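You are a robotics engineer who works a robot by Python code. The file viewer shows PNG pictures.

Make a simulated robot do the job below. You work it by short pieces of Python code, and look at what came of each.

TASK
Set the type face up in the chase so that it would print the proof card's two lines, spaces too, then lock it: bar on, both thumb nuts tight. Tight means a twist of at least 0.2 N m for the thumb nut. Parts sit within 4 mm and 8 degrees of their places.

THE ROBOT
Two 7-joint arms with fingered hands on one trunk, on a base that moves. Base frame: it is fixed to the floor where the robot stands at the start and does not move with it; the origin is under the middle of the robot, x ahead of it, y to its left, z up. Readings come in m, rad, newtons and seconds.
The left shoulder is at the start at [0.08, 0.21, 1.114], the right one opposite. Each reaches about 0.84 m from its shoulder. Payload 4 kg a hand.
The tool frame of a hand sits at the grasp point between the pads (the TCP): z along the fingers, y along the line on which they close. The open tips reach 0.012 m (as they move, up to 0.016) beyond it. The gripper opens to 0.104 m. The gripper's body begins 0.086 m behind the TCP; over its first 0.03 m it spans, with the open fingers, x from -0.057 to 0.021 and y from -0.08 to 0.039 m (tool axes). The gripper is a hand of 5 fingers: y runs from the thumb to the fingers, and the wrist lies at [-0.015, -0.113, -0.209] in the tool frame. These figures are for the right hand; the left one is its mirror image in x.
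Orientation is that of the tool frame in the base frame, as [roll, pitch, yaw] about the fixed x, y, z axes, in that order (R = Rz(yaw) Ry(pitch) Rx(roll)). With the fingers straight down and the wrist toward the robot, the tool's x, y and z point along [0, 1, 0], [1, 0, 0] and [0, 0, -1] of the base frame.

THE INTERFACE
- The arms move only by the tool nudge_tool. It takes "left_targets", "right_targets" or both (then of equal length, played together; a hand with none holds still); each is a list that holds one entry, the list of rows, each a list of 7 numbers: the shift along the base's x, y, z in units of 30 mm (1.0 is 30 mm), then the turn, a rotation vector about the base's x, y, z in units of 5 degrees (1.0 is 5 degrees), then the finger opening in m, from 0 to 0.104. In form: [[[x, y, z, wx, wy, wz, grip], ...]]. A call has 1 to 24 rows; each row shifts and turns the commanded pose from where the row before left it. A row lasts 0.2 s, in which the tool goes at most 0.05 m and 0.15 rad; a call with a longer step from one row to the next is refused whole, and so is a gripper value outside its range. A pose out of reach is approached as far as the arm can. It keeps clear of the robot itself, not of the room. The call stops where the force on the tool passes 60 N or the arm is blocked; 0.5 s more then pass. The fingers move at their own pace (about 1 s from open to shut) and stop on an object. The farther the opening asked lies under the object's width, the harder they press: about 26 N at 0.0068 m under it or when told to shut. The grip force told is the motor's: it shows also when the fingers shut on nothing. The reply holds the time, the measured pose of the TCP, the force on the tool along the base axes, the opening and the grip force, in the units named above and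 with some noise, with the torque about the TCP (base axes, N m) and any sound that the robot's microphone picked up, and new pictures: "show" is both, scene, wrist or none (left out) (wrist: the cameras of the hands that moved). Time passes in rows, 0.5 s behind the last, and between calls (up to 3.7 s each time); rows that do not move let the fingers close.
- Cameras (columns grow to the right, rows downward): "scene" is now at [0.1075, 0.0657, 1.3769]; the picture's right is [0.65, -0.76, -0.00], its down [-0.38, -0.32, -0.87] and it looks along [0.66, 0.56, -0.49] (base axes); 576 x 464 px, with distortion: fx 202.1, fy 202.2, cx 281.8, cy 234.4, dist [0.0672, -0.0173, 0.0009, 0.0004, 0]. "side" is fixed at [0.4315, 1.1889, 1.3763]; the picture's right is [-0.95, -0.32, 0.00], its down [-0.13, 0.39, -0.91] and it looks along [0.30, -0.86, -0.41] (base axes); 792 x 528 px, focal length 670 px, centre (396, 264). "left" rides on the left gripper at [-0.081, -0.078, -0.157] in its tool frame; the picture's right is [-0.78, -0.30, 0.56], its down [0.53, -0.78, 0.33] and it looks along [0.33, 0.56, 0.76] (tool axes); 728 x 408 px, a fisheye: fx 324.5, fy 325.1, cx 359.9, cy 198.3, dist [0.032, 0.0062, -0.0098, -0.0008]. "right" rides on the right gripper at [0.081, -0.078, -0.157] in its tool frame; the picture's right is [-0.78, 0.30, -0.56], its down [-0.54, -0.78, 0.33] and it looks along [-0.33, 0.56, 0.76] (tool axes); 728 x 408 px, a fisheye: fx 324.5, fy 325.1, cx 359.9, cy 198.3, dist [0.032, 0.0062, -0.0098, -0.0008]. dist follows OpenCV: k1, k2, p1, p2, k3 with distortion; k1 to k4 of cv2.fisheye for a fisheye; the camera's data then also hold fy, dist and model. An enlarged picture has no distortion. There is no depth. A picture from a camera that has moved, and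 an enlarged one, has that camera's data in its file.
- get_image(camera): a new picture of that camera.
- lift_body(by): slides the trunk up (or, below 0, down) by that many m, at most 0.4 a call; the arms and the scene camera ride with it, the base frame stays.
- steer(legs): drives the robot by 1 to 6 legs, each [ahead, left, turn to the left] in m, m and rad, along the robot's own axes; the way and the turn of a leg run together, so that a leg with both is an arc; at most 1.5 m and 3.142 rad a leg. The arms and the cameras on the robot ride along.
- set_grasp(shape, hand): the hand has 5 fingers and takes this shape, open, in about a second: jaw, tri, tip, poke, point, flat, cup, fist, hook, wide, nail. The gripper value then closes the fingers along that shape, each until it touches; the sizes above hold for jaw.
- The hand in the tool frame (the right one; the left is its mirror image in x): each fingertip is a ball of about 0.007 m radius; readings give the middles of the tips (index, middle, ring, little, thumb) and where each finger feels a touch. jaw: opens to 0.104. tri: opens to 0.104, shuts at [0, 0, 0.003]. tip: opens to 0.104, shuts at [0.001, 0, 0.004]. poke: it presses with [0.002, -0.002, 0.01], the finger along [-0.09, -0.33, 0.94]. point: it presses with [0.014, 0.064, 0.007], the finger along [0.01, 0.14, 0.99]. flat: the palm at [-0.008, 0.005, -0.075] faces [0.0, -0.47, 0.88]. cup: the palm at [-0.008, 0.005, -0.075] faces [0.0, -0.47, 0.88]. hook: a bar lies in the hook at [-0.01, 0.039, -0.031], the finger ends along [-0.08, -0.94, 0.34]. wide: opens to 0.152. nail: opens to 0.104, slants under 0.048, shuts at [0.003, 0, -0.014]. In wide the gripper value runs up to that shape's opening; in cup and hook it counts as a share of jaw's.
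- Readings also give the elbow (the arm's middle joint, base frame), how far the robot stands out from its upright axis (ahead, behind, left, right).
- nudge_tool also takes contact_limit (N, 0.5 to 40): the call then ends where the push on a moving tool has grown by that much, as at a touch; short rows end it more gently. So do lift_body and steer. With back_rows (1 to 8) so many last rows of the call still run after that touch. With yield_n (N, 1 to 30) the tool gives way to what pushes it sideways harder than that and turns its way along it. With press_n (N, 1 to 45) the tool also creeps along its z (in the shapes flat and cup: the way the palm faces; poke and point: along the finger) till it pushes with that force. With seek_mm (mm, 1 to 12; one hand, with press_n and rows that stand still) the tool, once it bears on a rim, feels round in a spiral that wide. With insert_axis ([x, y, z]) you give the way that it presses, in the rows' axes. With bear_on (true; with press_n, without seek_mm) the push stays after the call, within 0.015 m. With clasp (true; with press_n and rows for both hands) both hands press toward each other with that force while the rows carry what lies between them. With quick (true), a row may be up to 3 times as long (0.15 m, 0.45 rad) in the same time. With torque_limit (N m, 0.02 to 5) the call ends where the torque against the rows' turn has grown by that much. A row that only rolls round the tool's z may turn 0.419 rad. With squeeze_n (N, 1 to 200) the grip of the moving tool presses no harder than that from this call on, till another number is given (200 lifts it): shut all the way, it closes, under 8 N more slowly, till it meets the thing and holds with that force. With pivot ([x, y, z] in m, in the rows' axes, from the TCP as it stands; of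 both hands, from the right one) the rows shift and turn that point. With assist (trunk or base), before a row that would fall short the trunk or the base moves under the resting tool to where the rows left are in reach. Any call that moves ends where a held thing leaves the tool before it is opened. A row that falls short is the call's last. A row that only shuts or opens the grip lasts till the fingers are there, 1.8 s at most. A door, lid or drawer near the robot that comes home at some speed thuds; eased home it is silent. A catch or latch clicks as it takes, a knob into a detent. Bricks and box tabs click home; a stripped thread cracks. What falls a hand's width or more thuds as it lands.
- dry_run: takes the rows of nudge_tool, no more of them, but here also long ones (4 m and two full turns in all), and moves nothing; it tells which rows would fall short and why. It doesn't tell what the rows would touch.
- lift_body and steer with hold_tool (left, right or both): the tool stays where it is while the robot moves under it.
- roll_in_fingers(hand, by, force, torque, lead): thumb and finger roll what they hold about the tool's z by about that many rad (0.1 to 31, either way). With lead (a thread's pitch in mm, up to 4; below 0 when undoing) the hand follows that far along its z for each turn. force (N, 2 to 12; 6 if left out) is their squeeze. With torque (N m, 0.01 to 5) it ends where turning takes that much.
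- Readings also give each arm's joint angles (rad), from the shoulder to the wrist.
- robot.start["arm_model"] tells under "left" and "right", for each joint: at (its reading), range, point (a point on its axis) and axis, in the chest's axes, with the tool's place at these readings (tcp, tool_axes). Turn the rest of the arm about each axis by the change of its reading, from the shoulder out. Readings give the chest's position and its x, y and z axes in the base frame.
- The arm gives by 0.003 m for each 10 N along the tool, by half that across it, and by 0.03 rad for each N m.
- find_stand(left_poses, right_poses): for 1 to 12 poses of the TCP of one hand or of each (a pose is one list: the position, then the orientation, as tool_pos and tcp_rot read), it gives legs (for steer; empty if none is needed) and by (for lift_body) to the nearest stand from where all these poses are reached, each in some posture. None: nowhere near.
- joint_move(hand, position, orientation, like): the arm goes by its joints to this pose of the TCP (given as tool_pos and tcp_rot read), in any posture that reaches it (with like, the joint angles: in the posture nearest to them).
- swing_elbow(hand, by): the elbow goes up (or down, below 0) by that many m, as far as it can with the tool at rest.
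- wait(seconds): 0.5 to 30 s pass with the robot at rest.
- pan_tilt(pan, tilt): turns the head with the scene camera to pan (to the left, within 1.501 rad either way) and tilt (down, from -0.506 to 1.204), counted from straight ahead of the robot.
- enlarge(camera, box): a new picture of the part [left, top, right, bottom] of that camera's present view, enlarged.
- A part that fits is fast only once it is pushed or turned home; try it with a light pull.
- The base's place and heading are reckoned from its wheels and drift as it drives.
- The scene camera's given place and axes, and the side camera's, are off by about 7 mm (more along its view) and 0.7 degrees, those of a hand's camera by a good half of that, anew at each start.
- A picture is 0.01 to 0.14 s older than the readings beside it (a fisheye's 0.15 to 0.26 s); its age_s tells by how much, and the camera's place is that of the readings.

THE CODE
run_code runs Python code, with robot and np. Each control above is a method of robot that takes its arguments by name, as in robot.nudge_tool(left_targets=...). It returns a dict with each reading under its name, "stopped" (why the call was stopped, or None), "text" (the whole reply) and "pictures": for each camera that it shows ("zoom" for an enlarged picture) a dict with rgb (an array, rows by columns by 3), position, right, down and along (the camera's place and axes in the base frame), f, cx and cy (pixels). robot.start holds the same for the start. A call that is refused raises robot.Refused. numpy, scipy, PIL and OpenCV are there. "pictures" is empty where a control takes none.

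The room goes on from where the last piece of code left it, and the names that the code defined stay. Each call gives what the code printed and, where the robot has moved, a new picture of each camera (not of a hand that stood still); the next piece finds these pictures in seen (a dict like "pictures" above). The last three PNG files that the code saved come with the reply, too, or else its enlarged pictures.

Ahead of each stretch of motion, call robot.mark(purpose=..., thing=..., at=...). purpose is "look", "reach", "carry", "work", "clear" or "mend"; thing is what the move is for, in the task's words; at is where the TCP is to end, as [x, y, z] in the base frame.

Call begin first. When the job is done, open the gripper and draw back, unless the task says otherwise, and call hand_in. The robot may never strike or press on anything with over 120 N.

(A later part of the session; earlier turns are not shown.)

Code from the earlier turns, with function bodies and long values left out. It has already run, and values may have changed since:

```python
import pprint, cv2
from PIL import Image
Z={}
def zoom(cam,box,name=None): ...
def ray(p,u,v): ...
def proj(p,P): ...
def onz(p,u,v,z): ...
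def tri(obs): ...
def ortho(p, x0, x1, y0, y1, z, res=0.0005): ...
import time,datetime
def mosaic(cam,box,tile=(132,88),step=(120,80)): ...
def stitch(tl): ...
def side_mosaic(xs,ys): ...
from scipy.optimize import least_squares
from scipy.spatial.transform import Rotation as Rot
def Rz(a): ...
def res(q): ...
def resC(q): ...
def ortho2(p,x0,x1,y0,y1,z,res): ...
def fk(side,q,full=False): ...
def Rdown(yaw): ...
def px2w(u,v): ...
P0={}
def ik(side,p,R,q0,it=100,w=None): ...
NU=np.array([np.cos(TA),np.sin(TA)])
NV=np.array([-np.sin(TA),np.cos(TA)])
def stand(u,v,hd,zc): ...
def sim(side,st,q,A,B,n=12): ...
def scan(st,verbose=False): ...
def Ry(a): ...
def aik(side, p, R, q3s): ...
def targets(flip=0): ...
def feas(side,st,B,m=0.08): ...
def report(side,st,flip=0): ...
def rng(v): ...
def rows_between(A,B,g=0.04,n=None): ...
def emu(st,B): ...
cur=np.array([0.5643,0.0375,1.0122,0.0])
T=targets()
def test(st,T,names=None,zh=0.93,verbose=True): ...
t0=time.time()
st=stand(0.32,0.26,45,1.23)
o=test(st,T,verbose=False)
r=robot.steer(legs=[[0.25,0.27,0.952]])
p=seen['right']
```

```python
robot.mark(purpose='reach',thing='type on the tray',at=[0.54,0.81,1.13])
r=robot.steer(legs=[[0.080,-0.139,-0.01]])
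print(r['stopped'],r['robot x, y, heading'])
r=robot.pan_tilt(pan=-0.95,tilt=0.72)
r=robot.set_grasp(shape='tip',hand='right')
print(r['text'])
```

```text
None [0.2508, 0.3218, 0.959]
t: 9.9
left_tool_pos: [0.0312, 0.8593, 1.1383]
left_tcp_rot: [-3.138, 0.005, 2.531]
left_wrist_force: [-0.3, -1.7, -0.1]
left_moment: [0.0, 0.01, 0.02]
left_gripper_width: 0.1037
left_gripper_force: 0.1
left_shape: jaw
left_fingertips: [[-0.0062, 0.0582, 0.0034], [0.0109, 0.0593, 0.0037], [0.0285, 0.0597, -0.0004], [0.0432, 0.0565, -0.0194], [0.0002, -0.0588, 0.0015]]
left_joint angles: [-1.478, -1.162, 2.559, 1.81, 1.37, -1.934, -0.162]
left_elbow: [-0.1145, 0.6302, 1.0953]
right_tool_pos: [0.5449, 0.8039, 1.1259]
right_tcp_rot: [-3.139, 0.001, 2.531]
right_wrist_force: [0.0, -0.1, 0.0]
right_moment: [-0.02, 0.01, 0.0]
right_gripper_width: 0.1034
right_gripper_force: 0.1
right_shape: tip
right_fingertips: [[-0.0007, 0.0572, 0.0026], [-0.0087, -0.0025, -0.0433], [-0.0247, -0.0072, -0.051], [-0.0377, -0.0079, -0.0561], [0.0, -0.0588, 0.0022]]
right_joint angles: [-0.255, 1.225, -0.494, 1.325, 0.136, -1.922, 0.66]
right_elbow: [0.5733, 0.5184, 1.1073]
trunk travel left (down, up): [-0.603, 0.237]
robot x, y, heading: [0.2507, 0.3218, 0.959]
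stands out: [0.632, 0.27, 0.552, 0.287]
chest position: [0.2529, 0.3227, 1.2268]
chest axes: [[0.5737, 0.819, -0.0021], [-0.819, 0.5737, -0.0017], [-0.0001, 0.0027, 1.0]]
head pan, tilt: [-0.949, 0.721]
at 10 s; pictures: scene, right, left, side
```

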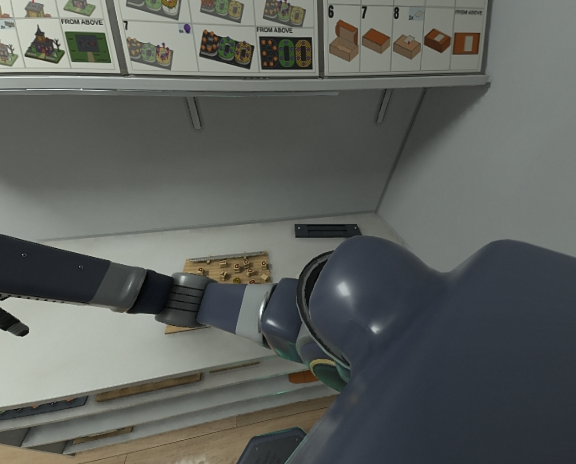

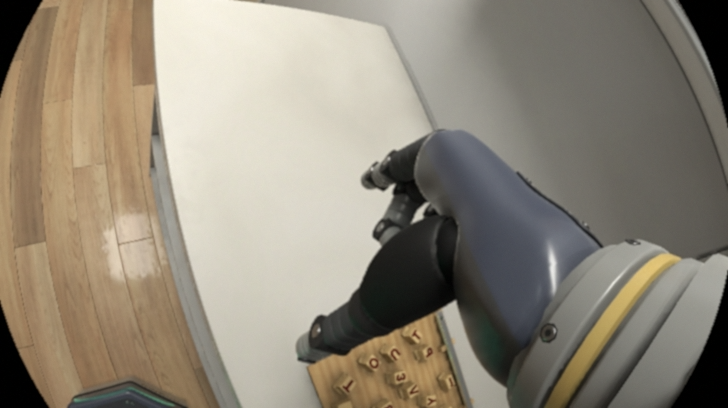

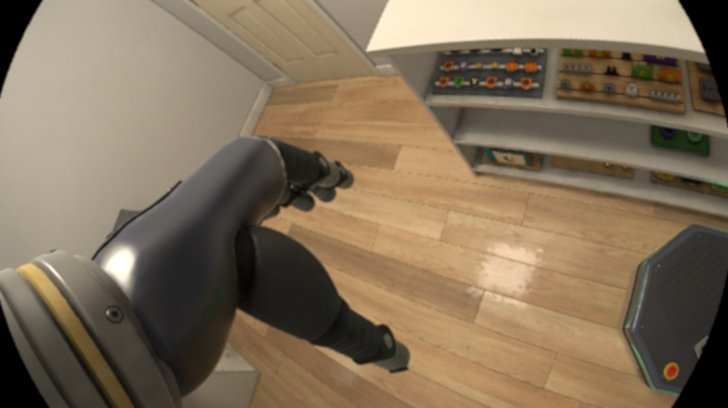

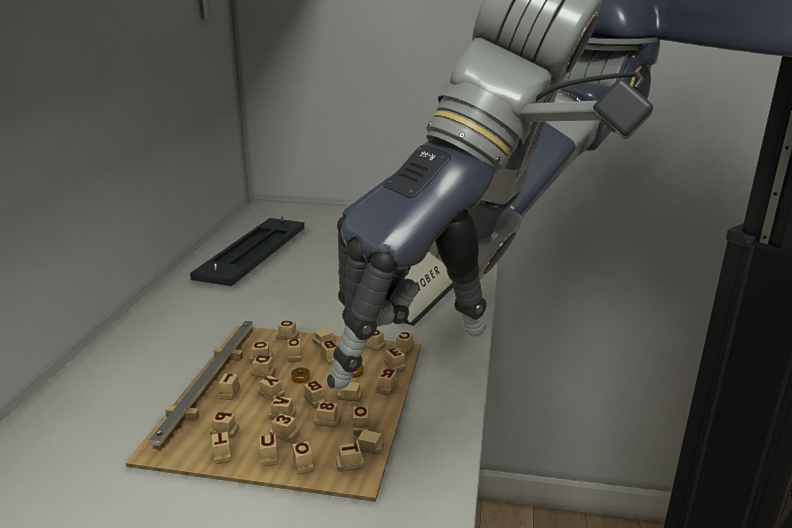

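```python
R0=r
zoom('scene',[282,196,378,273],'h2_chase')
zoom('scene',[180,235,276,312],'h2_tray')
zoom('side',[300,260,500,393],'s2_hand')
zoom('right',[300,300,470,408],'r2_tray')
im=Z['h2_chase']['rgb'].astype(float); Image.fromarray(cv2.resize(np.clip((im/255)**0.6*255*1.3,0,255).astype(np.uint8),None,fx=2,fy=2,interpolation=cv2.INTER_CUBIC)).save('a.png')
Image.fromarray(Z['s2_hand']['rgb']).save('b.png');Image.fromarray(Z['r2_tray']['rgb']).save('c.png')
for k in ['h2_chase','r2_tray']: print(k,{a:b for a,b in Z[k].items() if a!='rgb'},Z[k]['rgb'].shape)
print({a:b for a,b in seen['right'].items() if a!='rgb'})
```

```text
h2_chase {'position': array([0.3587, 0.3496, 1.4722]), 'right': array([ 0.0097, -0.9999,  0.0027]), 'down': array([-0.6597, -0.0084, -0.7515]), 'along': array([ 0.7515,  0.0055, -0.6598]), 'f': 1212.2, 'cx': 3.0, 'cy': 229.8, 'age_s': 0.053} (461, 576, 3)
r2_tray {'position': array([0.4317, 0.7892, 1.2828]), 'right': array([ 0.8055, -0.2016,  0.5573]), 'down': array([-0.0082, -0.944 , -0.3297]), 'along': array([ 0.5926,  0.261 , -0.7621]), 'f': 1174.8, 'cx': 251.3, 'cy': -278.8, 'age_s': 0.177} (728, 728, 3)
{'position': array([0.4317, 0.7892, 1.2828]), 'right': array([ 0.8055, -0.2016,  0.5573]), 'down': array([-0.0082, -0.944 , -0.3297]), 'along': array([ 0.5926,  0.261 , -0.7621]), 'f': 324.5, 'cx': 359.9, 'cy': 198.3, 'fy': 325.1, 'dist': array([ 0.032 ,  0.0062, -0.0098, -0.0008]), 'model': 'fisheye', 'age_s': 0.177}
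at 10 s; pictures: a.png, b.png, c.png
```

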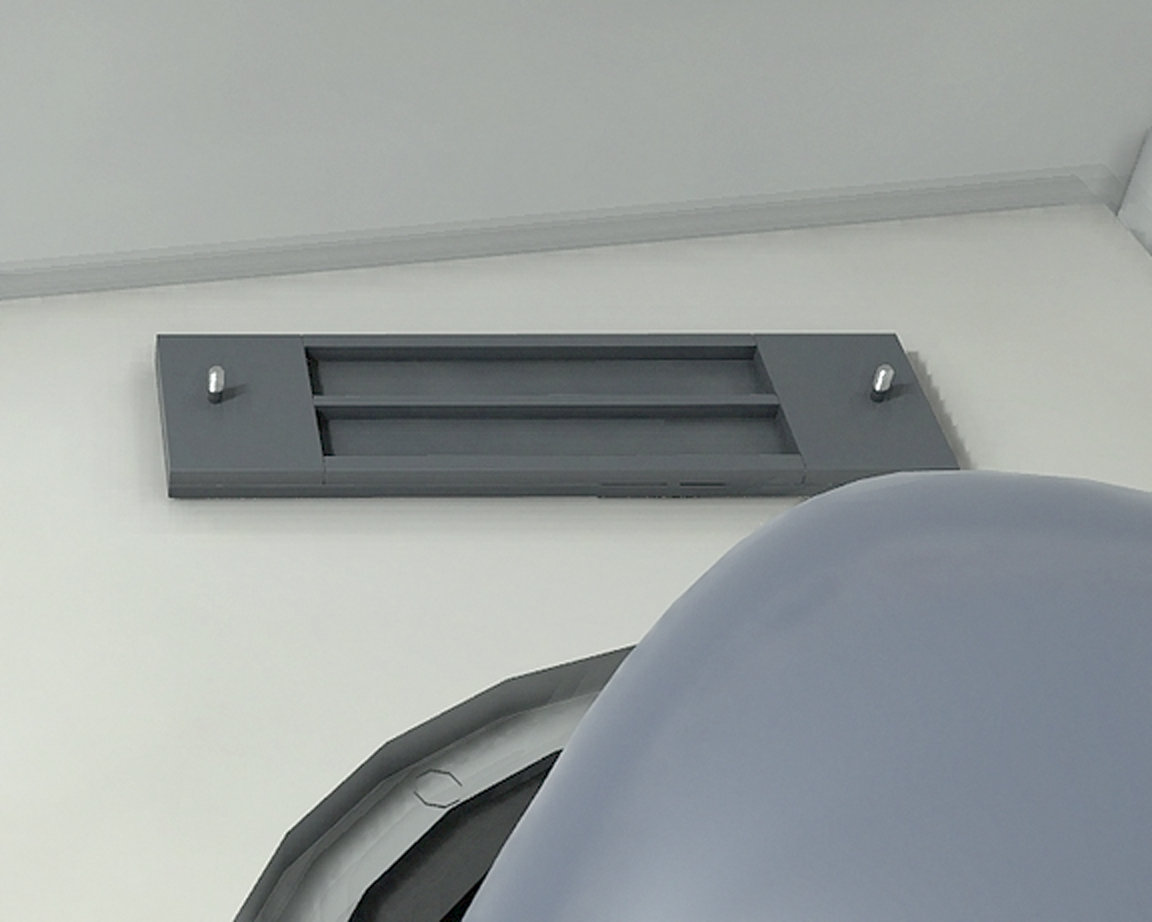

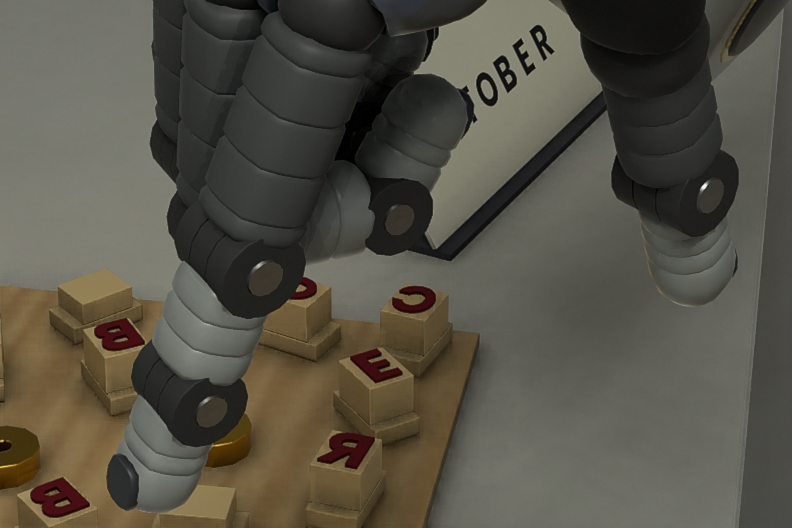

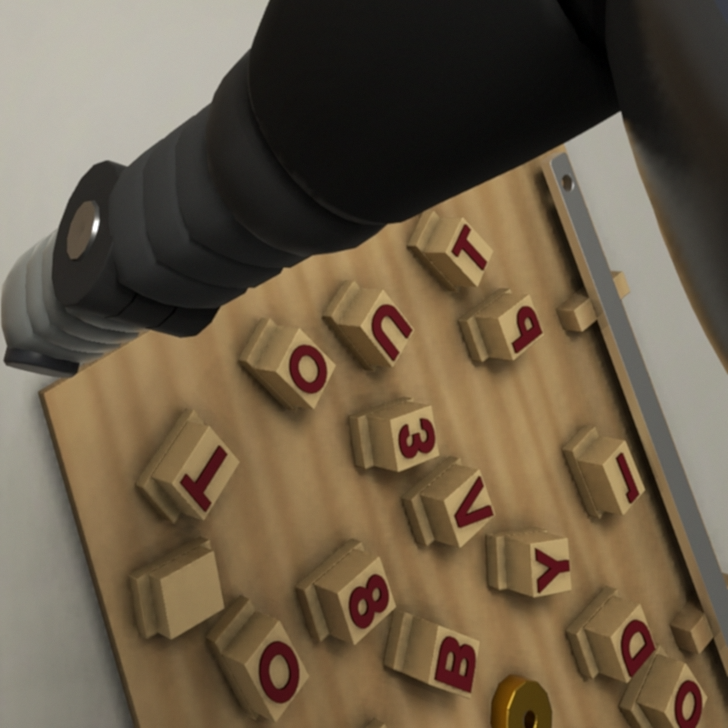

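```python
lib=r'''
from scipy.ndimage import map_coordinates, gaussian_filter
DIM=dict(L=0.030,W=0.0176,H=0.007,l=0.022,w=0.0175,h=0.022,hs=0.016,
         ox=0.0846,oy=0.301,ix=0.068,iy=0.1829,rx=0.0057,sy=0.2613,h1=0.0065,h2=0.0141,h3=0.0296,
         tx=0.29,ty=0.32,th=0.005,bl=0.284,bw=0.013,bh=0.006)
def rect(a,b,z,x0=0): 
    c=[(x0+a,b,z),(x0-a,b,z),(x0-a,-b,z),(x0+a,-b,z)];return [(c[i],c[(i+1)%4]) for i in range(4)]
def verts(a,b,z0,z1,x0=0): return [((x0+sx*a,sy*b,z0),(x0+sx*a,sy*b,z1)) for sx in(1,-1) for sy in(1,-1)]
def model(kind,D):
    if kind in('type','space'):
        L,W,H,l,w=D['L']/2,D['W']/2,D['H'],D['l']/2,D['w']/2;h=D['h'] if kind=='type' else D['hs']
        E=rect(l,w,h)+verts(l,w,H,h)+verts(L,W,0,H)+rect(L,W,0)
        for s in(1,-1):
            E+=[((s*L,W,H),(s*L,-W,H)),((s*l,w,H),(s*l,-w,H)),((s*L,W,H),(s*l,W,H)),((s*L,-W,H),(s*l,-W,H))]
        B=[((-L,-W,0),(L,W,H)),((-l,-w,H),(l,w,h))]
    elif kind=='chase':
        ox,oy,ix,iy,rx,h1,h2=D['ox']/2,D['oy']/2,D['ix']/2,D['iy']/2,D['rx']/2,D['h1'],D['h2']
        E=rect(ox,oy,h2)+verts(ox,oy,0,h2)
        for s in(1,-1):
            E+=rect((ix-rx)/2,iy,h2,s*(ix+rx)/2)+rect((ix-rx)/2,iy,h1,s*(ix+rx)/2)+verts((ix-rx)/2,iy,h1,h2,s*(ix+rx)/2)
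        B=[((-ox,-oy,0),(ox,oy,h1)),((-ox,iy,h1),(ox,oy,h2)),((-ox,-oy,h1),(ox,-iy,h2)),((-ox,-iy,h1),(-ix,iy,h2)),((ix,-iy,h1),(ox,iy,h2)),((-rx,-iy,h1),(rx,iy,h2))]
    elif kind=='tray':
        E=rect(D['tx']/2,D['ty']/2,0);B=[((-D['tx']/2,-D['ty']/2,-D['th']),(D['tx']/2,D['ty']/2,0))]
    elif kind=='bar':
        a,b,h=D['bw']/2,D['bl']/2,D['bh']
        E=rect(a,b,h)+rect(a,b,0);B=[((-a,-b,0),(a,b,h))]
    return np.array(E,float),np.array(B,float)
def kind_of(k): return k if k in('chase','tray','bar') else ('space' if k[0]=='S' else 'type')
def poseR(q):
    R=Rz(q[3])
    if len(q)>4: R=R@Rot.from_euler('xy',q[4:6]).as_matrix()
    return R
def camR(p):
    R=np.array([p['right'],p['down'],p['along']],float).T;u,_,vt=np.linalg.svd(R);return u@vt
def corr(p,c):
    R=camR(p);q=dict(p);q['position']=np.array(p['position'])+R@c[:3]
    R=R@Rot.from_rotvec(c[3:6]).as_matrix();q['right'],q['down'],q['along']=R.T
    return q
def occluded(o,X,objs,D,eps=0.00012):
    occ=np.zeros(len(X),bool)
    for k,q in objs.items():
        R=poseR(q);oo=(o-q[:3])@R;xx=(X-q[:3])@R;d=xx-oo;d[np.abs(d)<1e-12]=1e-12
        for lo,hi in model(kind_of(k),D)[1]:
            t0=(lo+eps-oo)/d;t1=(hi-eps-oo)/d
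            a=np.minimum(t0,t1).max(1);b=np.maximum(t0,t1).min(1)
            occ|=(a<b)&(a<1)&(b>0)
    return occ
def samples(p,k,objs,D,step=5):
    E=model(kind_of(k),D)[0];q=objs[k];R=poseR(q);Ew=E@R.T+q[:3]
    if np.any((Ew.reshape(-1,3)-p['position'])@p['along']<0.01): return None
    a=proj(p,Ew[:,0]);b=proj(p,Ew[:,1]);ln=np.linalg.norm(a-b,axis=1)
    ei=[];tt=[]
    for i in range(len(E)):
        n=int(min((ln[i]-6)/step,120))
        if n<1: continue
        m=4/ln[i];t=m+(1-2*m)*(np.arange(n)+.5)/n;ei+=[i]*n;tt+=list(t)
    if not ei: return None
    ei=np.array(ei);tt=np.array(tt)
    X=Ew[ei,0]*(1-tt[:,None])+Ew[ei,1]*tt[:,None];uv=proj(p,X)
    h,w=p['rgb'].shape[:2]
    ok=(uv[:,0]>6)&(uv[:,0]<w-7)&(uv[:,1]>6)&(uv[:,1]<h-7)
    if not ok.any(): return None
    ei,tt,X,uv=ei[ok],tt[ok],X[ok],uv[ok]
    ok=~occluded(np.array(p['position']),X,objs,D)
    if not ok.any(): return None
    ei,tt,X,uv=ei[ok],tt[ok],X[ok],uv[ok]
    tg=proj(p,X+(Ew[ei,1]-Ew[ei,0])*1e-3)-uv;tg/=np.linalg.norm(tg,axis=1)[:,None]
    return dict(k=k,ei=ei,tt=tt,uv=uv,n=np.stack([-tg[:,1],tg[:,0]],1),tg=tg)
def prep(p,sig=0.9):
    if 'sm' not in p:
        im=p['rgb'].astype(np.float32);p['sm']=np.stack([gaussian_filter(np.log(im[...,c]+12),sig) for c in range(3)],-1)
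        s=cv2.GaussianBlur(im,(0,0),1.0)
        p['red']=cv2.dilate(((s[...,0]>1.9*s[...,1]+4)).astype(np.uint8),np.ones((5,5),np.uint8))>0
        p['tan']=(s[...,0]>1.28*s[...,2]+2)&~p['red']
    return p
def measure(p,s,rg,thr=0.008,mask=None):
    d=np.arange(-rg-1,rg+1.01,0.5);prof=0
    for o in(-2,0,2):
        G=s['uv'][:,None]+d[None,:,None]*s['n'][:,None]+o*s['tg'][:,None]
        prof=prof+np.stack([map_coordinates(p['sm'][...,c],[G[...,1],G[...,0]],order=1,mode='nearest') for c in range(3)],-1)/3
    g=np.sqrt(((prof[:,2:]-prof[:,:-2])**2).mean(-1));d=d[1:-1]
    pk=np.zeros_like(g,bool);pk[:,1:-1]=(g[:,1:-1]>g[:,:-2])&(g[:,1:-1]>=g[:,2:])
    sc=np.where(pk,np.minimum(g,0.05)*np.exp(-0.5*(d/(0.6*rg))**2),0);j=sc.argmax(1);i=np.arange(len(j));j=np.clip(j,1,len(d)-2)
    a,b,c=g[i,j-1],g[i,j],g[i,j+1];off=d[j]+0.5*np.clip(0.5*(a-c)/(a-2*b+c-1e-12),-1,1)
    m=s['uv']+off[:,None]*s['n'];h,w=p['red'].shape
    def at(M,P): return M[np.clip(P[:,1].round().astype(int),0,h-1),np.clip(P[:,0].round().astype(int),0,w-1)]
    ok=(sc.max(1)>0)&(b>thr)&~at(p['red'],m)
    if kind_of(s['k']) in('type','space','tray'): ok&=at(p['tan'],m+3*s['n'])|at(p['tan'],m-3*s['n'])
    else: ok&=~(at(p['tan'],m+3*s['n'])|at(p['tan'],m-3*s['n']))|(s['k']=='bar')
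    if 'mask' in p: ok&=~at(p['mask'],m)
    return dict(k=s['k'],ei=s['ei'][ok],tt=s['tt'][ok],m=m[ok],n=s['n'][ok],g=b[ok],N=len(ok))
def resid(p,M,q,D,E=None):
    if E is None: E=model(kind_of(M['k']),D)[0]
    X=E[M['ei'],0]*(1-M['tt'][:,None])+E[M['ei'],1]*M['tt'][:,None]
    return ((proj(p,X@poseR(q).T+q[:3])-M['m'])*M['n']).sum(1)
def draw(p,objs,D,keys=None,sc=1,gain=1.0,gam=1.0,crop=None,Ms=None):
    im=np.clip((p['rgb']/255.)**gam*255*gain,0,255).astype(np.uint8)
    im=cv2.resize(im,None,fx=sc,fy=sc,interpolation=cv2.INTER_CUBIC)
    for k in keys if keys is not None else objs:
        s=samples(p,k,objs,D,step=4)
        if s is None: continue
        for u,v in (s['uv']+.5)*sc-.5: cv2.circle(im,(int(u*16),int(v*16)),10,(0,255,0),-1,cv2.LINE_AA,4)
    if crop is not None: c=[int(x*sc) for x in crop];im=im[max(c[1],0):c[3],max(c[0],0):c[2]]
    return im
def coarse(p,keys,objs,D,rg=40):
    ss=[s for s in(samples(p,k,objs,D,step=8) for k in keys) if s]
    uv=np.vstack([s['uv'] for s in ss]).round().astype(int);n=np.vstack([s['n'] for s in ss])
    g=gaussian_filter(p['sm'].mean(-1),1.2);gy,gx=np.gradient(g)
    bad=p['red']|p['mask'] if 'mask' in p else p['red']
    gx=np.pad(gx*~bad,rg);gy=np.pad(gy*~bad,rg);S_=0
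    for (u,v),(a,b) in zip(uv,n): S_=S_+np.minimum(np.abs(a*gx[v:v+2*rg+1,u:u+2*rg+1]+b*gy[v:v+2*rg+1,u:u+2*rg+1]),0.025)
    j=np.unravel_index(S_.argmax(),S_.shape);return np.array([j[1]-rg,j[0]-rg]),S_.max()/len(uv)
def fit_obj(pics,k,objs,D,free=(0,1,3),rgs=(6,4,2.5,2),prior=None):
    objs=dict(objs);q=np.array(objs[k],float);q0=q.copy();free=list(free);E=model(kind_of(k),D)[0]
    for rg in rgs:
        objs[k]=q;Ms=[]
        for p in pics:
            s=samples(p,k,objs,D)
            if s: 
                M=measure(prep(p),s,rg)
                if len(M['ei']): Ms.append((p,M))
        if not Ms: return q,dict(n=0,rms=9,sd=np.ones(len(free)),inl=0)
        def f(x):
            qq=q.copy();qq[free]=x
            r=[resid(p,M,qq,D,E) for p,M in Ms]
            if prior is not None: r.append(np.tile((x-q0[free])/np.array(prior)*0.3,10))
            return np.concatenate(r)
        s=least_squares(f,q[free],loss='cauchy',f_scale=max(0.5,rg/4),x_scale=[0.001 if i<3 else 0.05 for i in free]);q=q.copy();q[free]=s.x
    r=np.concatenate([resid(p,M,q,D,E) for p,M in Ms])
    sd=np.sqrt(np.diag(np.linalg.pinv(s.jac.T@s.jac)))*1.5
    return q,dict(n=len(r),N=sum(M['N'] for p,M in Ms),inl=int((np.abs(r)<1).sum()),rms=round(float(np.median(np.abs(r))),2),sd=sd)
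'''
open('lib.py','w').write(lib);exec(lib)
OB={k:np.array([*P0[k][:2],0.855,P0[k][2]]) for k in P0}
prep(Z['S']);t0=time.time()
for k in list(OB):
    OB[k],info=fit_obj([Z['S']],k,OB,DIM);print(k,OB[k][:2],round(np.degrees(OB[k][3]),1),info['n'],info['inl'],info['rms'])
print(time.time()-t0)
Image.fromarray(draw(Z['S'],OB,DIM,gain=1.4,crop=[500,50,1800,1050])).save('a.png')
```

```text
1 [0.8796 0.5608] -78.4 139 100 0.43
T1 [0.8214 0.6696] 126.4 141 88 0.71
Y [0.8248 0.548 ] 164.5 129 100 0.45
U [0.7689 0.6559] -58.7 165 128 0.49
3 [0.7703 0.6154] 175.1 161 105 0.67
B1 [0.7653 0.5403] -35.1 120 89 0.51
B2 [0.7884 0.4405] -42.8 117 81 0.48
T2 [0.6759 0.6371] -147.5 189 177 0.33
R [0.6856 0.4826] -89.9 138 100 0.46
E [0.6935 0.4295] -39.3 119 93 0.42
C [0.6951 0.3812] -97.3 100 73 0.47
O1 [0.8812 0.4737] 24.5 92 78 0.37
O2 [0.8747 0.4053] 5.5 103 80 0.31
O3 [0.8393 0.4517] -63.0 121 93 0.68
O4 [0.7262 0.655 ] -54.0 167 110 0.71
O5 [0.6891 0.5709] -70.0 138 111 0.47
O6 [0.7405 0.3865] -12.2 109 78 0.39
S1 [0.8158 0.4023] -32.5 47 33 0.44
S2 [0.7254 0.517 ] 10.2 141 115 0.29
S3 [0.6651 0.603 ] -0.0 150 101 0.61
P [0.8415 0.6344] 8.9 137 99 0.56
V [0.7897 0.5831] 8.7 130 97 0.48
D [0.8601 0.5058] 8.6 119 97 0.29
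8 [0.7317 0.5749] 8.3 157 123 0.35
1.7077264785766602
at 10 s; pictures: a.png
```

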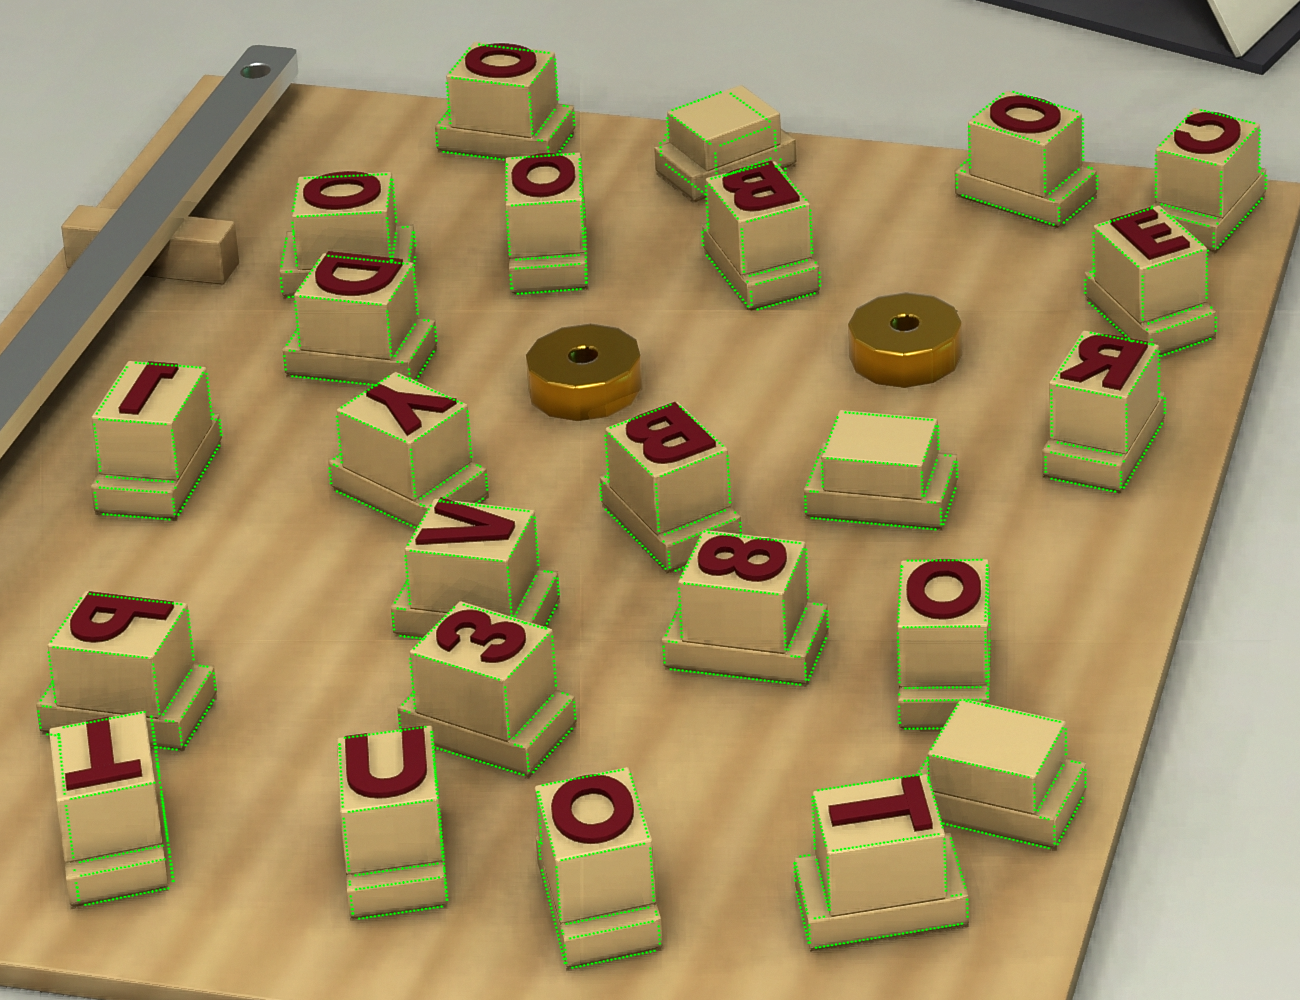

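```python
lib2=r'''
def multi_fit(pics,k,objs,D,dxy=0.0012,da=0.05,n=8,free=(0,1,3),rgs=(6,4,2.5,2),seed=0):
    rs=np.random.RandomState(seed);best=None
    for i in range(n):
        o=dict(objs);q=np.array(objs[k],float)
        if i: q[:2]+=rs.randn(2)*dxy;q[3]+=rs.randn()*da
        o[k]=q;q,info=fit_obj(pics,k,o,D,free=free,rgs=rgs)
        if best is None or info['inl']>best[1]['inl']: best=(q,info)
    return best
class BA:
    def __init__(s,objs,D):
        s.objs={k:np.array(v,float) for k,v in objs.items()};s.D=dict(D);s.cam={};s.pri={};s.pics=[];s.loc={};s.extra=[]
    def addcam(s,n,pri,c=None): s.cam[n]=np.zeros(6) if c is None else np.array(c,float);s.pri[n]=np.array(pri,float)
    def add(s,p,cam,keys,grp=None,present=None,w=1.0):
        if grp is not None and grp not in s.loc: s.loc[grp]=np.zeros(6)
        s.pics.append(dict(p=prep(p),cam=cam,keys=keys,grp=grp,present=present,w=w))
    def cp(s,e,cam=None,loc=None):
        c=(cam or s.cam)[e['cam']]
        if e['grp'] is not None: c=c+(loc or s.loc)[e['grp']]
        return corr(e['p'],c)
    def meas(s,rg):
        for e in s.pics:
            p=s.cp(e);e['M']=[];ob=s.objs if e['present'] is None else {k:s.objs[k] for k in e['present']}
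            for k in e['keys']:
                sm=samples(p,k,ob,s.D,step=7)
                if sm:
                    M=measure(p,sm,rg)
                    if len(M['ei'])>2: e['M'].append(M)
    def solve(s,dims=(),fs=0.7,locsd=(0.0005,)*3+(0.002,)*3,it=6):
        ks=list(s.objs);cs=list(s.cam);gs=list(s.loc);dims=list(dims)
        zt=[s.objs[k][2] for k in ks if k!='chase' and k!='bar']
        x=np.r_[zt[0],np.concatenate([s.objs[k][[0,1,3]] for k in ks]),np.concatenate([s.cam[c] for c in cs]),np.concatenate([s.loc[g] for g in gs]+[[]]),[s.D[d] for d in dims],s.objs['bar'][2]-zt[0] if 'bar' in ks else 0]
        io=1;ic=io+3*len(ks);ig=ic+6*len(cs);idm=ig+6*len(gs)
        def unpack(x):
            D=dict(s.D);D.update({d:x[idm+i] for i,d in enumerate(dims)})
            ob={k:np.array([x[io+3*i],x[io+3*i+1],x[0]+(-D['th'] if k=='chase' else x[-1] if k=='bar' else 0),x[io+3*i+2]]) for i,k in enumerate(ks)}
            return D,ob,{c:x[ic+6*i:ic+6*i+6] for i,c in enumerate(cs)},{g:x[ig+6*i:ig+6*i+6] for i,g in enumerate(gs)}
        x00=x.copy()
        def f(x):
            D,ob,cam,loc=unpack(x);Es={kd:model(kd,D)[0] for kd in('type','space','chase','tray','bar')};out=[];W=[]
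            for e in s.pics:
                p=s.cp(e,cam,loc)
                if not e['M']: continue
                X=np.vstack([(Es[kind_of(M['k'])][M['ei'],0]*(1-M['tt'][:,None])+Es[kind_of(M['k'])][M['ei'],1]*M['tt'][:,None])@Rz(ob[M['k']][3]).T+ob[M['k']][:3] for M in e['M']])
                out.append(((proj(p,X)-np.vstack([M['m'] for M in e['M']]))*np.vstack([M['n'] for M in e['M']])).sum(1));W.append(np.full(len(X),e['w']))
            pr=[cam[c]/s.pri[c] for c in cs]+[loc[g]/np.array(locsd) for g in gs]+[(x-x00)*1e-1]+[np.ravel(fn(ob,cam,loc,D)) for fn in s.extra]
            return np.concatenate(out),np.concatenate(pr),np.concatenate(W)
        for _ in range(it):
            r,pr,W=f(x);J=np.zeros((len(r)+len(pr),len(x)))
            for j in range(len(x)):
                xx=x.copy();xx[j]+=1e-6;a,b,_=f(xx);J[:,j]=np.r_[a-r,b-pr]/1e-6
            r0=np.r_[r,pr];dx=np.zeros(len(x))
            for __ in range(8):
                rr=(r0+J@dx)[:len(r)];w=np.r_[W/2.0/np.sqrt(1+(rr/fs)**2),np.ones(len(pr))]
                A=J*w[:,None];H=A.T@A;dx=-np.linalg.solve(H,A.T@(r0*w))
            x=x+dx
            if np.abs(dx).max()<2e-4: break
        s.D,s.objs,s.cam,s.loc=unpack(x);sd=np.sqrt(np.diag(np.linalg.inv(H)));s.sd=unpack(sd);s.pr=f(x)[1]
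        return float(np.median(np.abs(f(x)[0]))),len(r)
    def stats(s):
        for i,e in enumerate(s.pics):
            if e['M']:
                r=np.concatenate([resid(s.cp(e),M,s.objs[M['k']],s.D) for M in e['M']]);print(i,e['cam'],e['grp'],len(r),sum(M['N'] for M in e['M']),'med %.2f inl %.2f'%(np.median(np.abs(r)),(np.abs(r)<1).mean()))
'''
open('lib2.py','w').write(lib2);exec(lib2)
OB['S1'][3]=np.radians(56)
for k in list(OB):
    OB[k],info=multi_fit([Z['S']],k,OB,DIM,n=6);print(k,OB[k][:2],round(np.degrees(OB[k][3]),1),info['n'],info['inl'],info['rms'])
OB['chase']=np.array([1.0981,0.1229,0.85,0.0114])
cs=np.array([onz(Z['s_tray'],*uv,0.855) for uv in [(39,409),(658,494),(770,113),(315,68)]]);print(cs,np.linalg.norm(cs-np.roll(cs,1,0),axis=1))
d=cs[0]-cs[1];OB['tray']=np.r_[cs.mean(0),np.arctan2(d[1],d[0])];DIM['tx']=np.linalg.norm(d);DIM['ty']=np.linalg.norm(cs[1]-cs[2])
h1=onz(Z['S'],756,121,0.875);h2=onz(Z['s_tray'],121,335,0.875);print(h1,h2,np.linalg.norm(h1-h2))
d=h2-h1;OB['bar']=np.r_[(h1+h2)[:2]/2,0.869,np.arctan2(d[1],d[0])-np.pi/2]
ims=[draw(Z['r2_tray'],OB,DIM,gain=1.2),cv2.resize(draw(Z['h2_tray'],OB,DIM,sc=2,gain=1.2),(910,728))]
Image.fromarray(np.hstack(ims)).save('a.png')
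Image.fromarray(draw(Z['h2_chase'],OB,DIM,sc=2,gain=1.3,gam=0.6,crop=[0,100,576,300])).save('b.png')
```

```text
1 [0.8796 0.5608] -78.4 139 100 0.43
T1 [0.8228 0.6695] 126.3 152 128 0.25
Y [0.8248 0.548 ] 164.5 130 102 0.46
U [0.7693 0.6552] -58.6 163 137 0.36
3 [0.7704 0.6153] 173.4 166 108 0.76
B1 [0.7654 0.5404] -36.5 124 111 0.47
B2 [0.7891 0.4395] -45.2 121 101 0.43
T2 [0.6759 0.6371] -147.5 189 177 0.33
R [0.6856 0.4826] -89.9 138 100 0.46
E [0.6935 0.4295] -39.4 119 92 0.41
C [0.6954 0.3811] -96.0 93 75 0.37
O1 [0.8812 0.4737] 24.5 93 79 0.36
O2 [0.8747 0.4053] 5.5 102 81 0.29
O3 [0.8399 0.4507] -62.8 123 98 0.52
O4 [0.7269 0.6544] -52.8 167 129 0.39
O5 [0.6891 0.5709] -69.9 137 113 0.45
O6 [0.7405 0.3876] -11.1 115 99 0.36
S1 [0.8161 0.3997] 56.0 102 72 0.51
S2 [0.7254 0.517 ] 10.2 142 115 0.29
S3 [0.6652 0.603 ] 0.0 150 102 0.53
P [0.8415 0.6344] 8.9 138 99 0.57
V [0.7897 0.5831] 8.7 130 98 0.48
D [0.8601 0.5058] 8.7 120 102 0.33
8 [0.7317 0.5749] 8.3 157 123 0.36
[[0.918  0.7194 0.855 ]
 [0.6297 0.6772 0.855 ]
 [0.6762 0.3597 0.855 ]
 [0.9653 0.4008 0.855 ]] [0.3221 0.2914 0.321  0.292 ]
[0.9333 0.425  0.875 ] [0.8971 0.6828 0.875 ] 0.26030071241398794
at 10 s; pictures: a.png, b.png
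```

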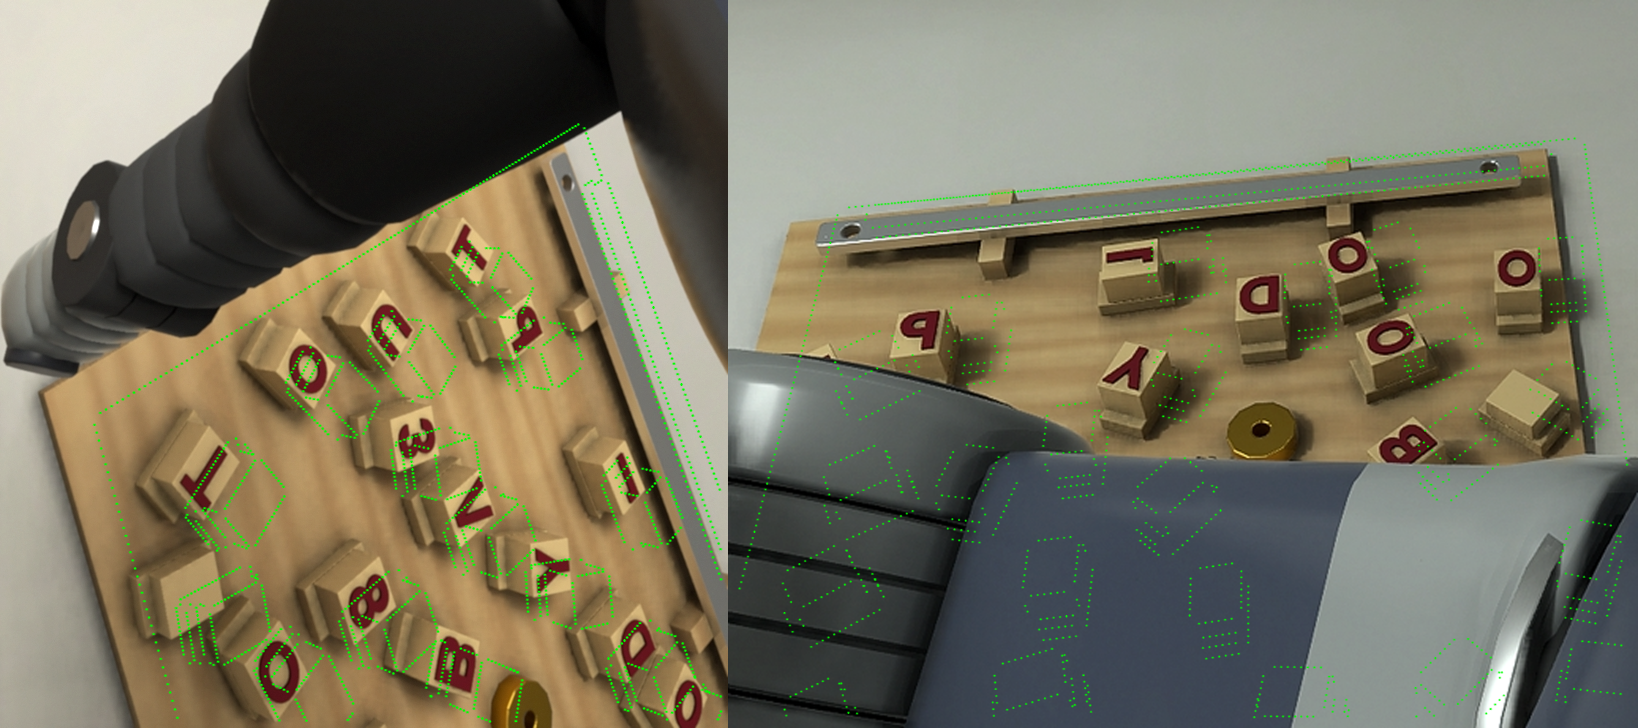

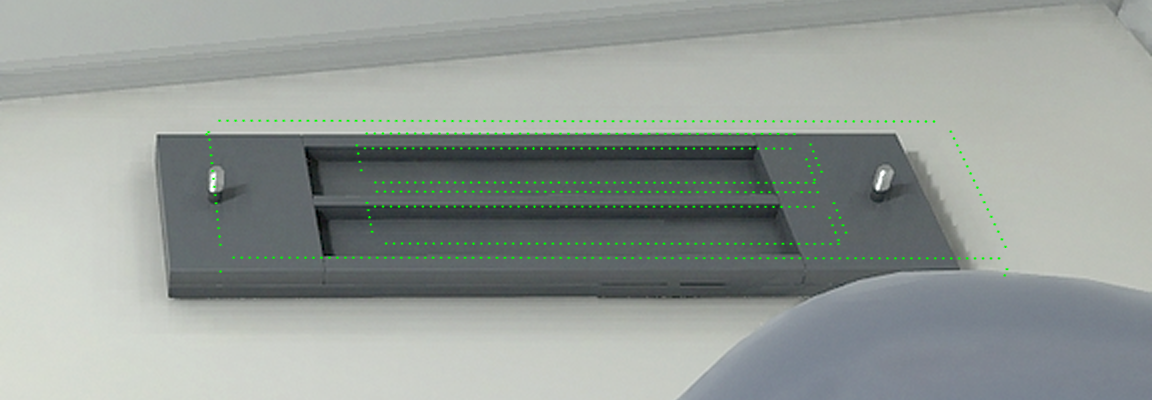

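```python
TYPES=list(P0)
sh=np.array([-0.012,0.019,0.0])
OB2={k:np.r_[v[:3]+sh,v[3]] for k,v in OB.items()}
ba=BA(OB2,DIM)
cs_=np.r_[camR(Z['S']).T@sh,0,0,0]
ba.addcam('side',[0.025]*3+[0.016]*3,cs_)
ba.addcam('head',[0.005,0.005,0.008]+[0.009]*3)
ba.addcam('hand',[0.003,0.003,0.004]+[0.005]*3)
ba.addcam('head0',[0.03]*3+[0.02]*3,np.r_[camR(Z['h_tray']).T@sh,0,0,0])
m=np.zeros(Z['h2_tray']['rgb'].shape[:2],np.uint8);cv2.fillPoly(m,[np.array([(0,215),(130,235),(232,282),(576,286),(576,461),(0,461)])],1);Z['h2_tray']['mask']=m>0
m=np.zeros(Z['r2_tray']['rgb'].shape[:2],np.uint8);cv2.fillPoly(m,[np.array([(0,0),(728,0),(728,350),(620,130),(420,215),(220,340),(50,390),(0,390)])],1);Z['r2_tray']['mask']=m>0
m=np.zeros(Z['h2_chase']['rgb'].shape[:2],np.uint8);cv2.fillPoly(m,[np.array([(300,330),(390,245),(440,230),(576,230),(576,461),(100,461)])],1);Z['h2_chase']['mask']=m>0
ALL=TYPES+['tray','bar']
ba.add(Z['S'],'side',ALL);ba.add(Z['C'],'side',['chase'])
ba.add(Z['h_tray'],'head0',ALL);ba.add(Z['h2_tray'],'head',ALL);ba.add(Z['h2_chase'],'head',['chase']);ba.add(Z['r2_tray'],'hand',ALL)
for i in [2,3,4,5]:
    e=ba.pics[i];p=ba.cp(e);d,sc=coarse(p,[k for k in e['keys'] if k not in('tray','bar')],ba.objs,ba.D,rg=30);print(i,d,sc)
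    if i!=4: ba.cam[e['cam']][3:5]+=np.array([d[1],-d[0]])/p['f']
for rg in [7,5,4,3,2.5]:
    ba.meas(rg);print(ba.solve(fs=max(0.6,rg/4),it=2))
ba.stats()
for rg in [4,3,2.5,2]:
    ba.meas(rg);print(ba.solve(dims=['L','W','H','l','w','h','hs','ox','oy','ix','iy','rx','h1','h2','tx','ty','bl','bw','bh'],it=2))
ba.stats();print({k:round(v*1000,2) for k,v in ba.D.items()});print(ba.cam,ba.objs['chase'],ba.objs['tray'],ba.objs['bar'])
ims=[draw(ba.cp(ba.pics[5]),ba.objs,ba.D,gain=1.2),cv2.resize(draw(ba.cp(ba.pics[2]),ba.objs,ba.D,sc=2,gain=1.2),(910,728))]
Image.fromarray(np.hstack(ims)).save('a.png')
Image.fromarray(np.vstack([draw(ba.cp(ba.pics[4]),ba.objs,ba.D,sc=2,gain=1.3,gam=0.6,crop=[0,130,576,280]),draw(ba.cp(ba.pics[1]),ba.objs,ba.D,sc=2,gain=1.3,gam=0.6,crop=[0,50,792,500])[:,200:1352]])).save('b.png')
```

```text
2 [-12   1] 0.019797739359583844
3 [ 3 -7] 0.0076048359675952755
4 [-8  3] 0.023641326304480154
5 [-11  10] 0.019136967472695884
(0.49951975304541874, 5899)
(0.4073564531353374, 5940)
(0.39240421961357197, 5942)
(0.37086474770959227, 5925)
(0.361213122725575, 5903)
0 side None 3088 3259 med 0.33 inl 0.83
1 side None 582 582 med 0.31 inl 0.96
2 head0 None 484 539 med 0.37 inl 0.82
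3 head None 439 598 med 0.65 inl 0.75
4 head None 307 332 med 0.17 inl 0.97
5 hand None 1003 1215 med 0.56 inl 0.73
(0.2837175869275498, 5936)
(0.28605708531739404, 6016)
(0.2865527454941001, 6015)
(0.2821372941856817, 5970)
0 side None 3146 3298 med 0.23 inl 0.92
1 side None 578 579 med 0.20 inl 0.99
2 head0 None 479 551 med 0.30 inl 0.84
3 head None 440 604 med 0.57 inl 0.78
4 head None 313 332 med 0.18 inl 0.96
5 hand None 1014 1234 med 0.45 inl 0.80
{'L': np.float64(30.07), 'W': np.float64(17.87), 'H': np.float64(6.96), 'l': np.float64(21.73), 'w': np.float64(17.78), 'h': np.float64(21.77), 'hs': np.float64(15.92), 'ox': np.float64(83.21), 'oy': np.float64(300.03), 'ix': np.float64(66.94), 'iy': np.float64(181.73), 'rx': np.float64(6.07), 'sy': 261.3, 'h1': np.float64(6.49), 'h2': np.float64(13.82), 'h3': 29.6, 'tx': np.float64(288.2), 'ty': np.float64(318.79), 'th': 5.0, 'bl': np.float64(284.58), 'bw': np.float64(12.93), 'bh': np.float64(6.14)}
{'side': array([ 0.0131,  0.0064, -0.0091,  0.002 , -0.009 , -0.0071]), 'head': array([ 0.0016,  0.0071,  0.0011,  0.0074, -0.0062, -0.0068]), 'hand': array([ 0.0026, -0.0011, -0.0008, -0.0026,  0.0067, -0.0012]), 'head0': array([-0.0077,  0.0076,  0.009 ,  0.0117, -0.0031, -0.0123])} [1.0857 0.1467 0.8555 0.0261] [0.7833 0.5556 0.8605 0.1566] [0.9006 0.5695 0.8722 0.1568]
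at 10 s; pictures: a.png, b.png
```

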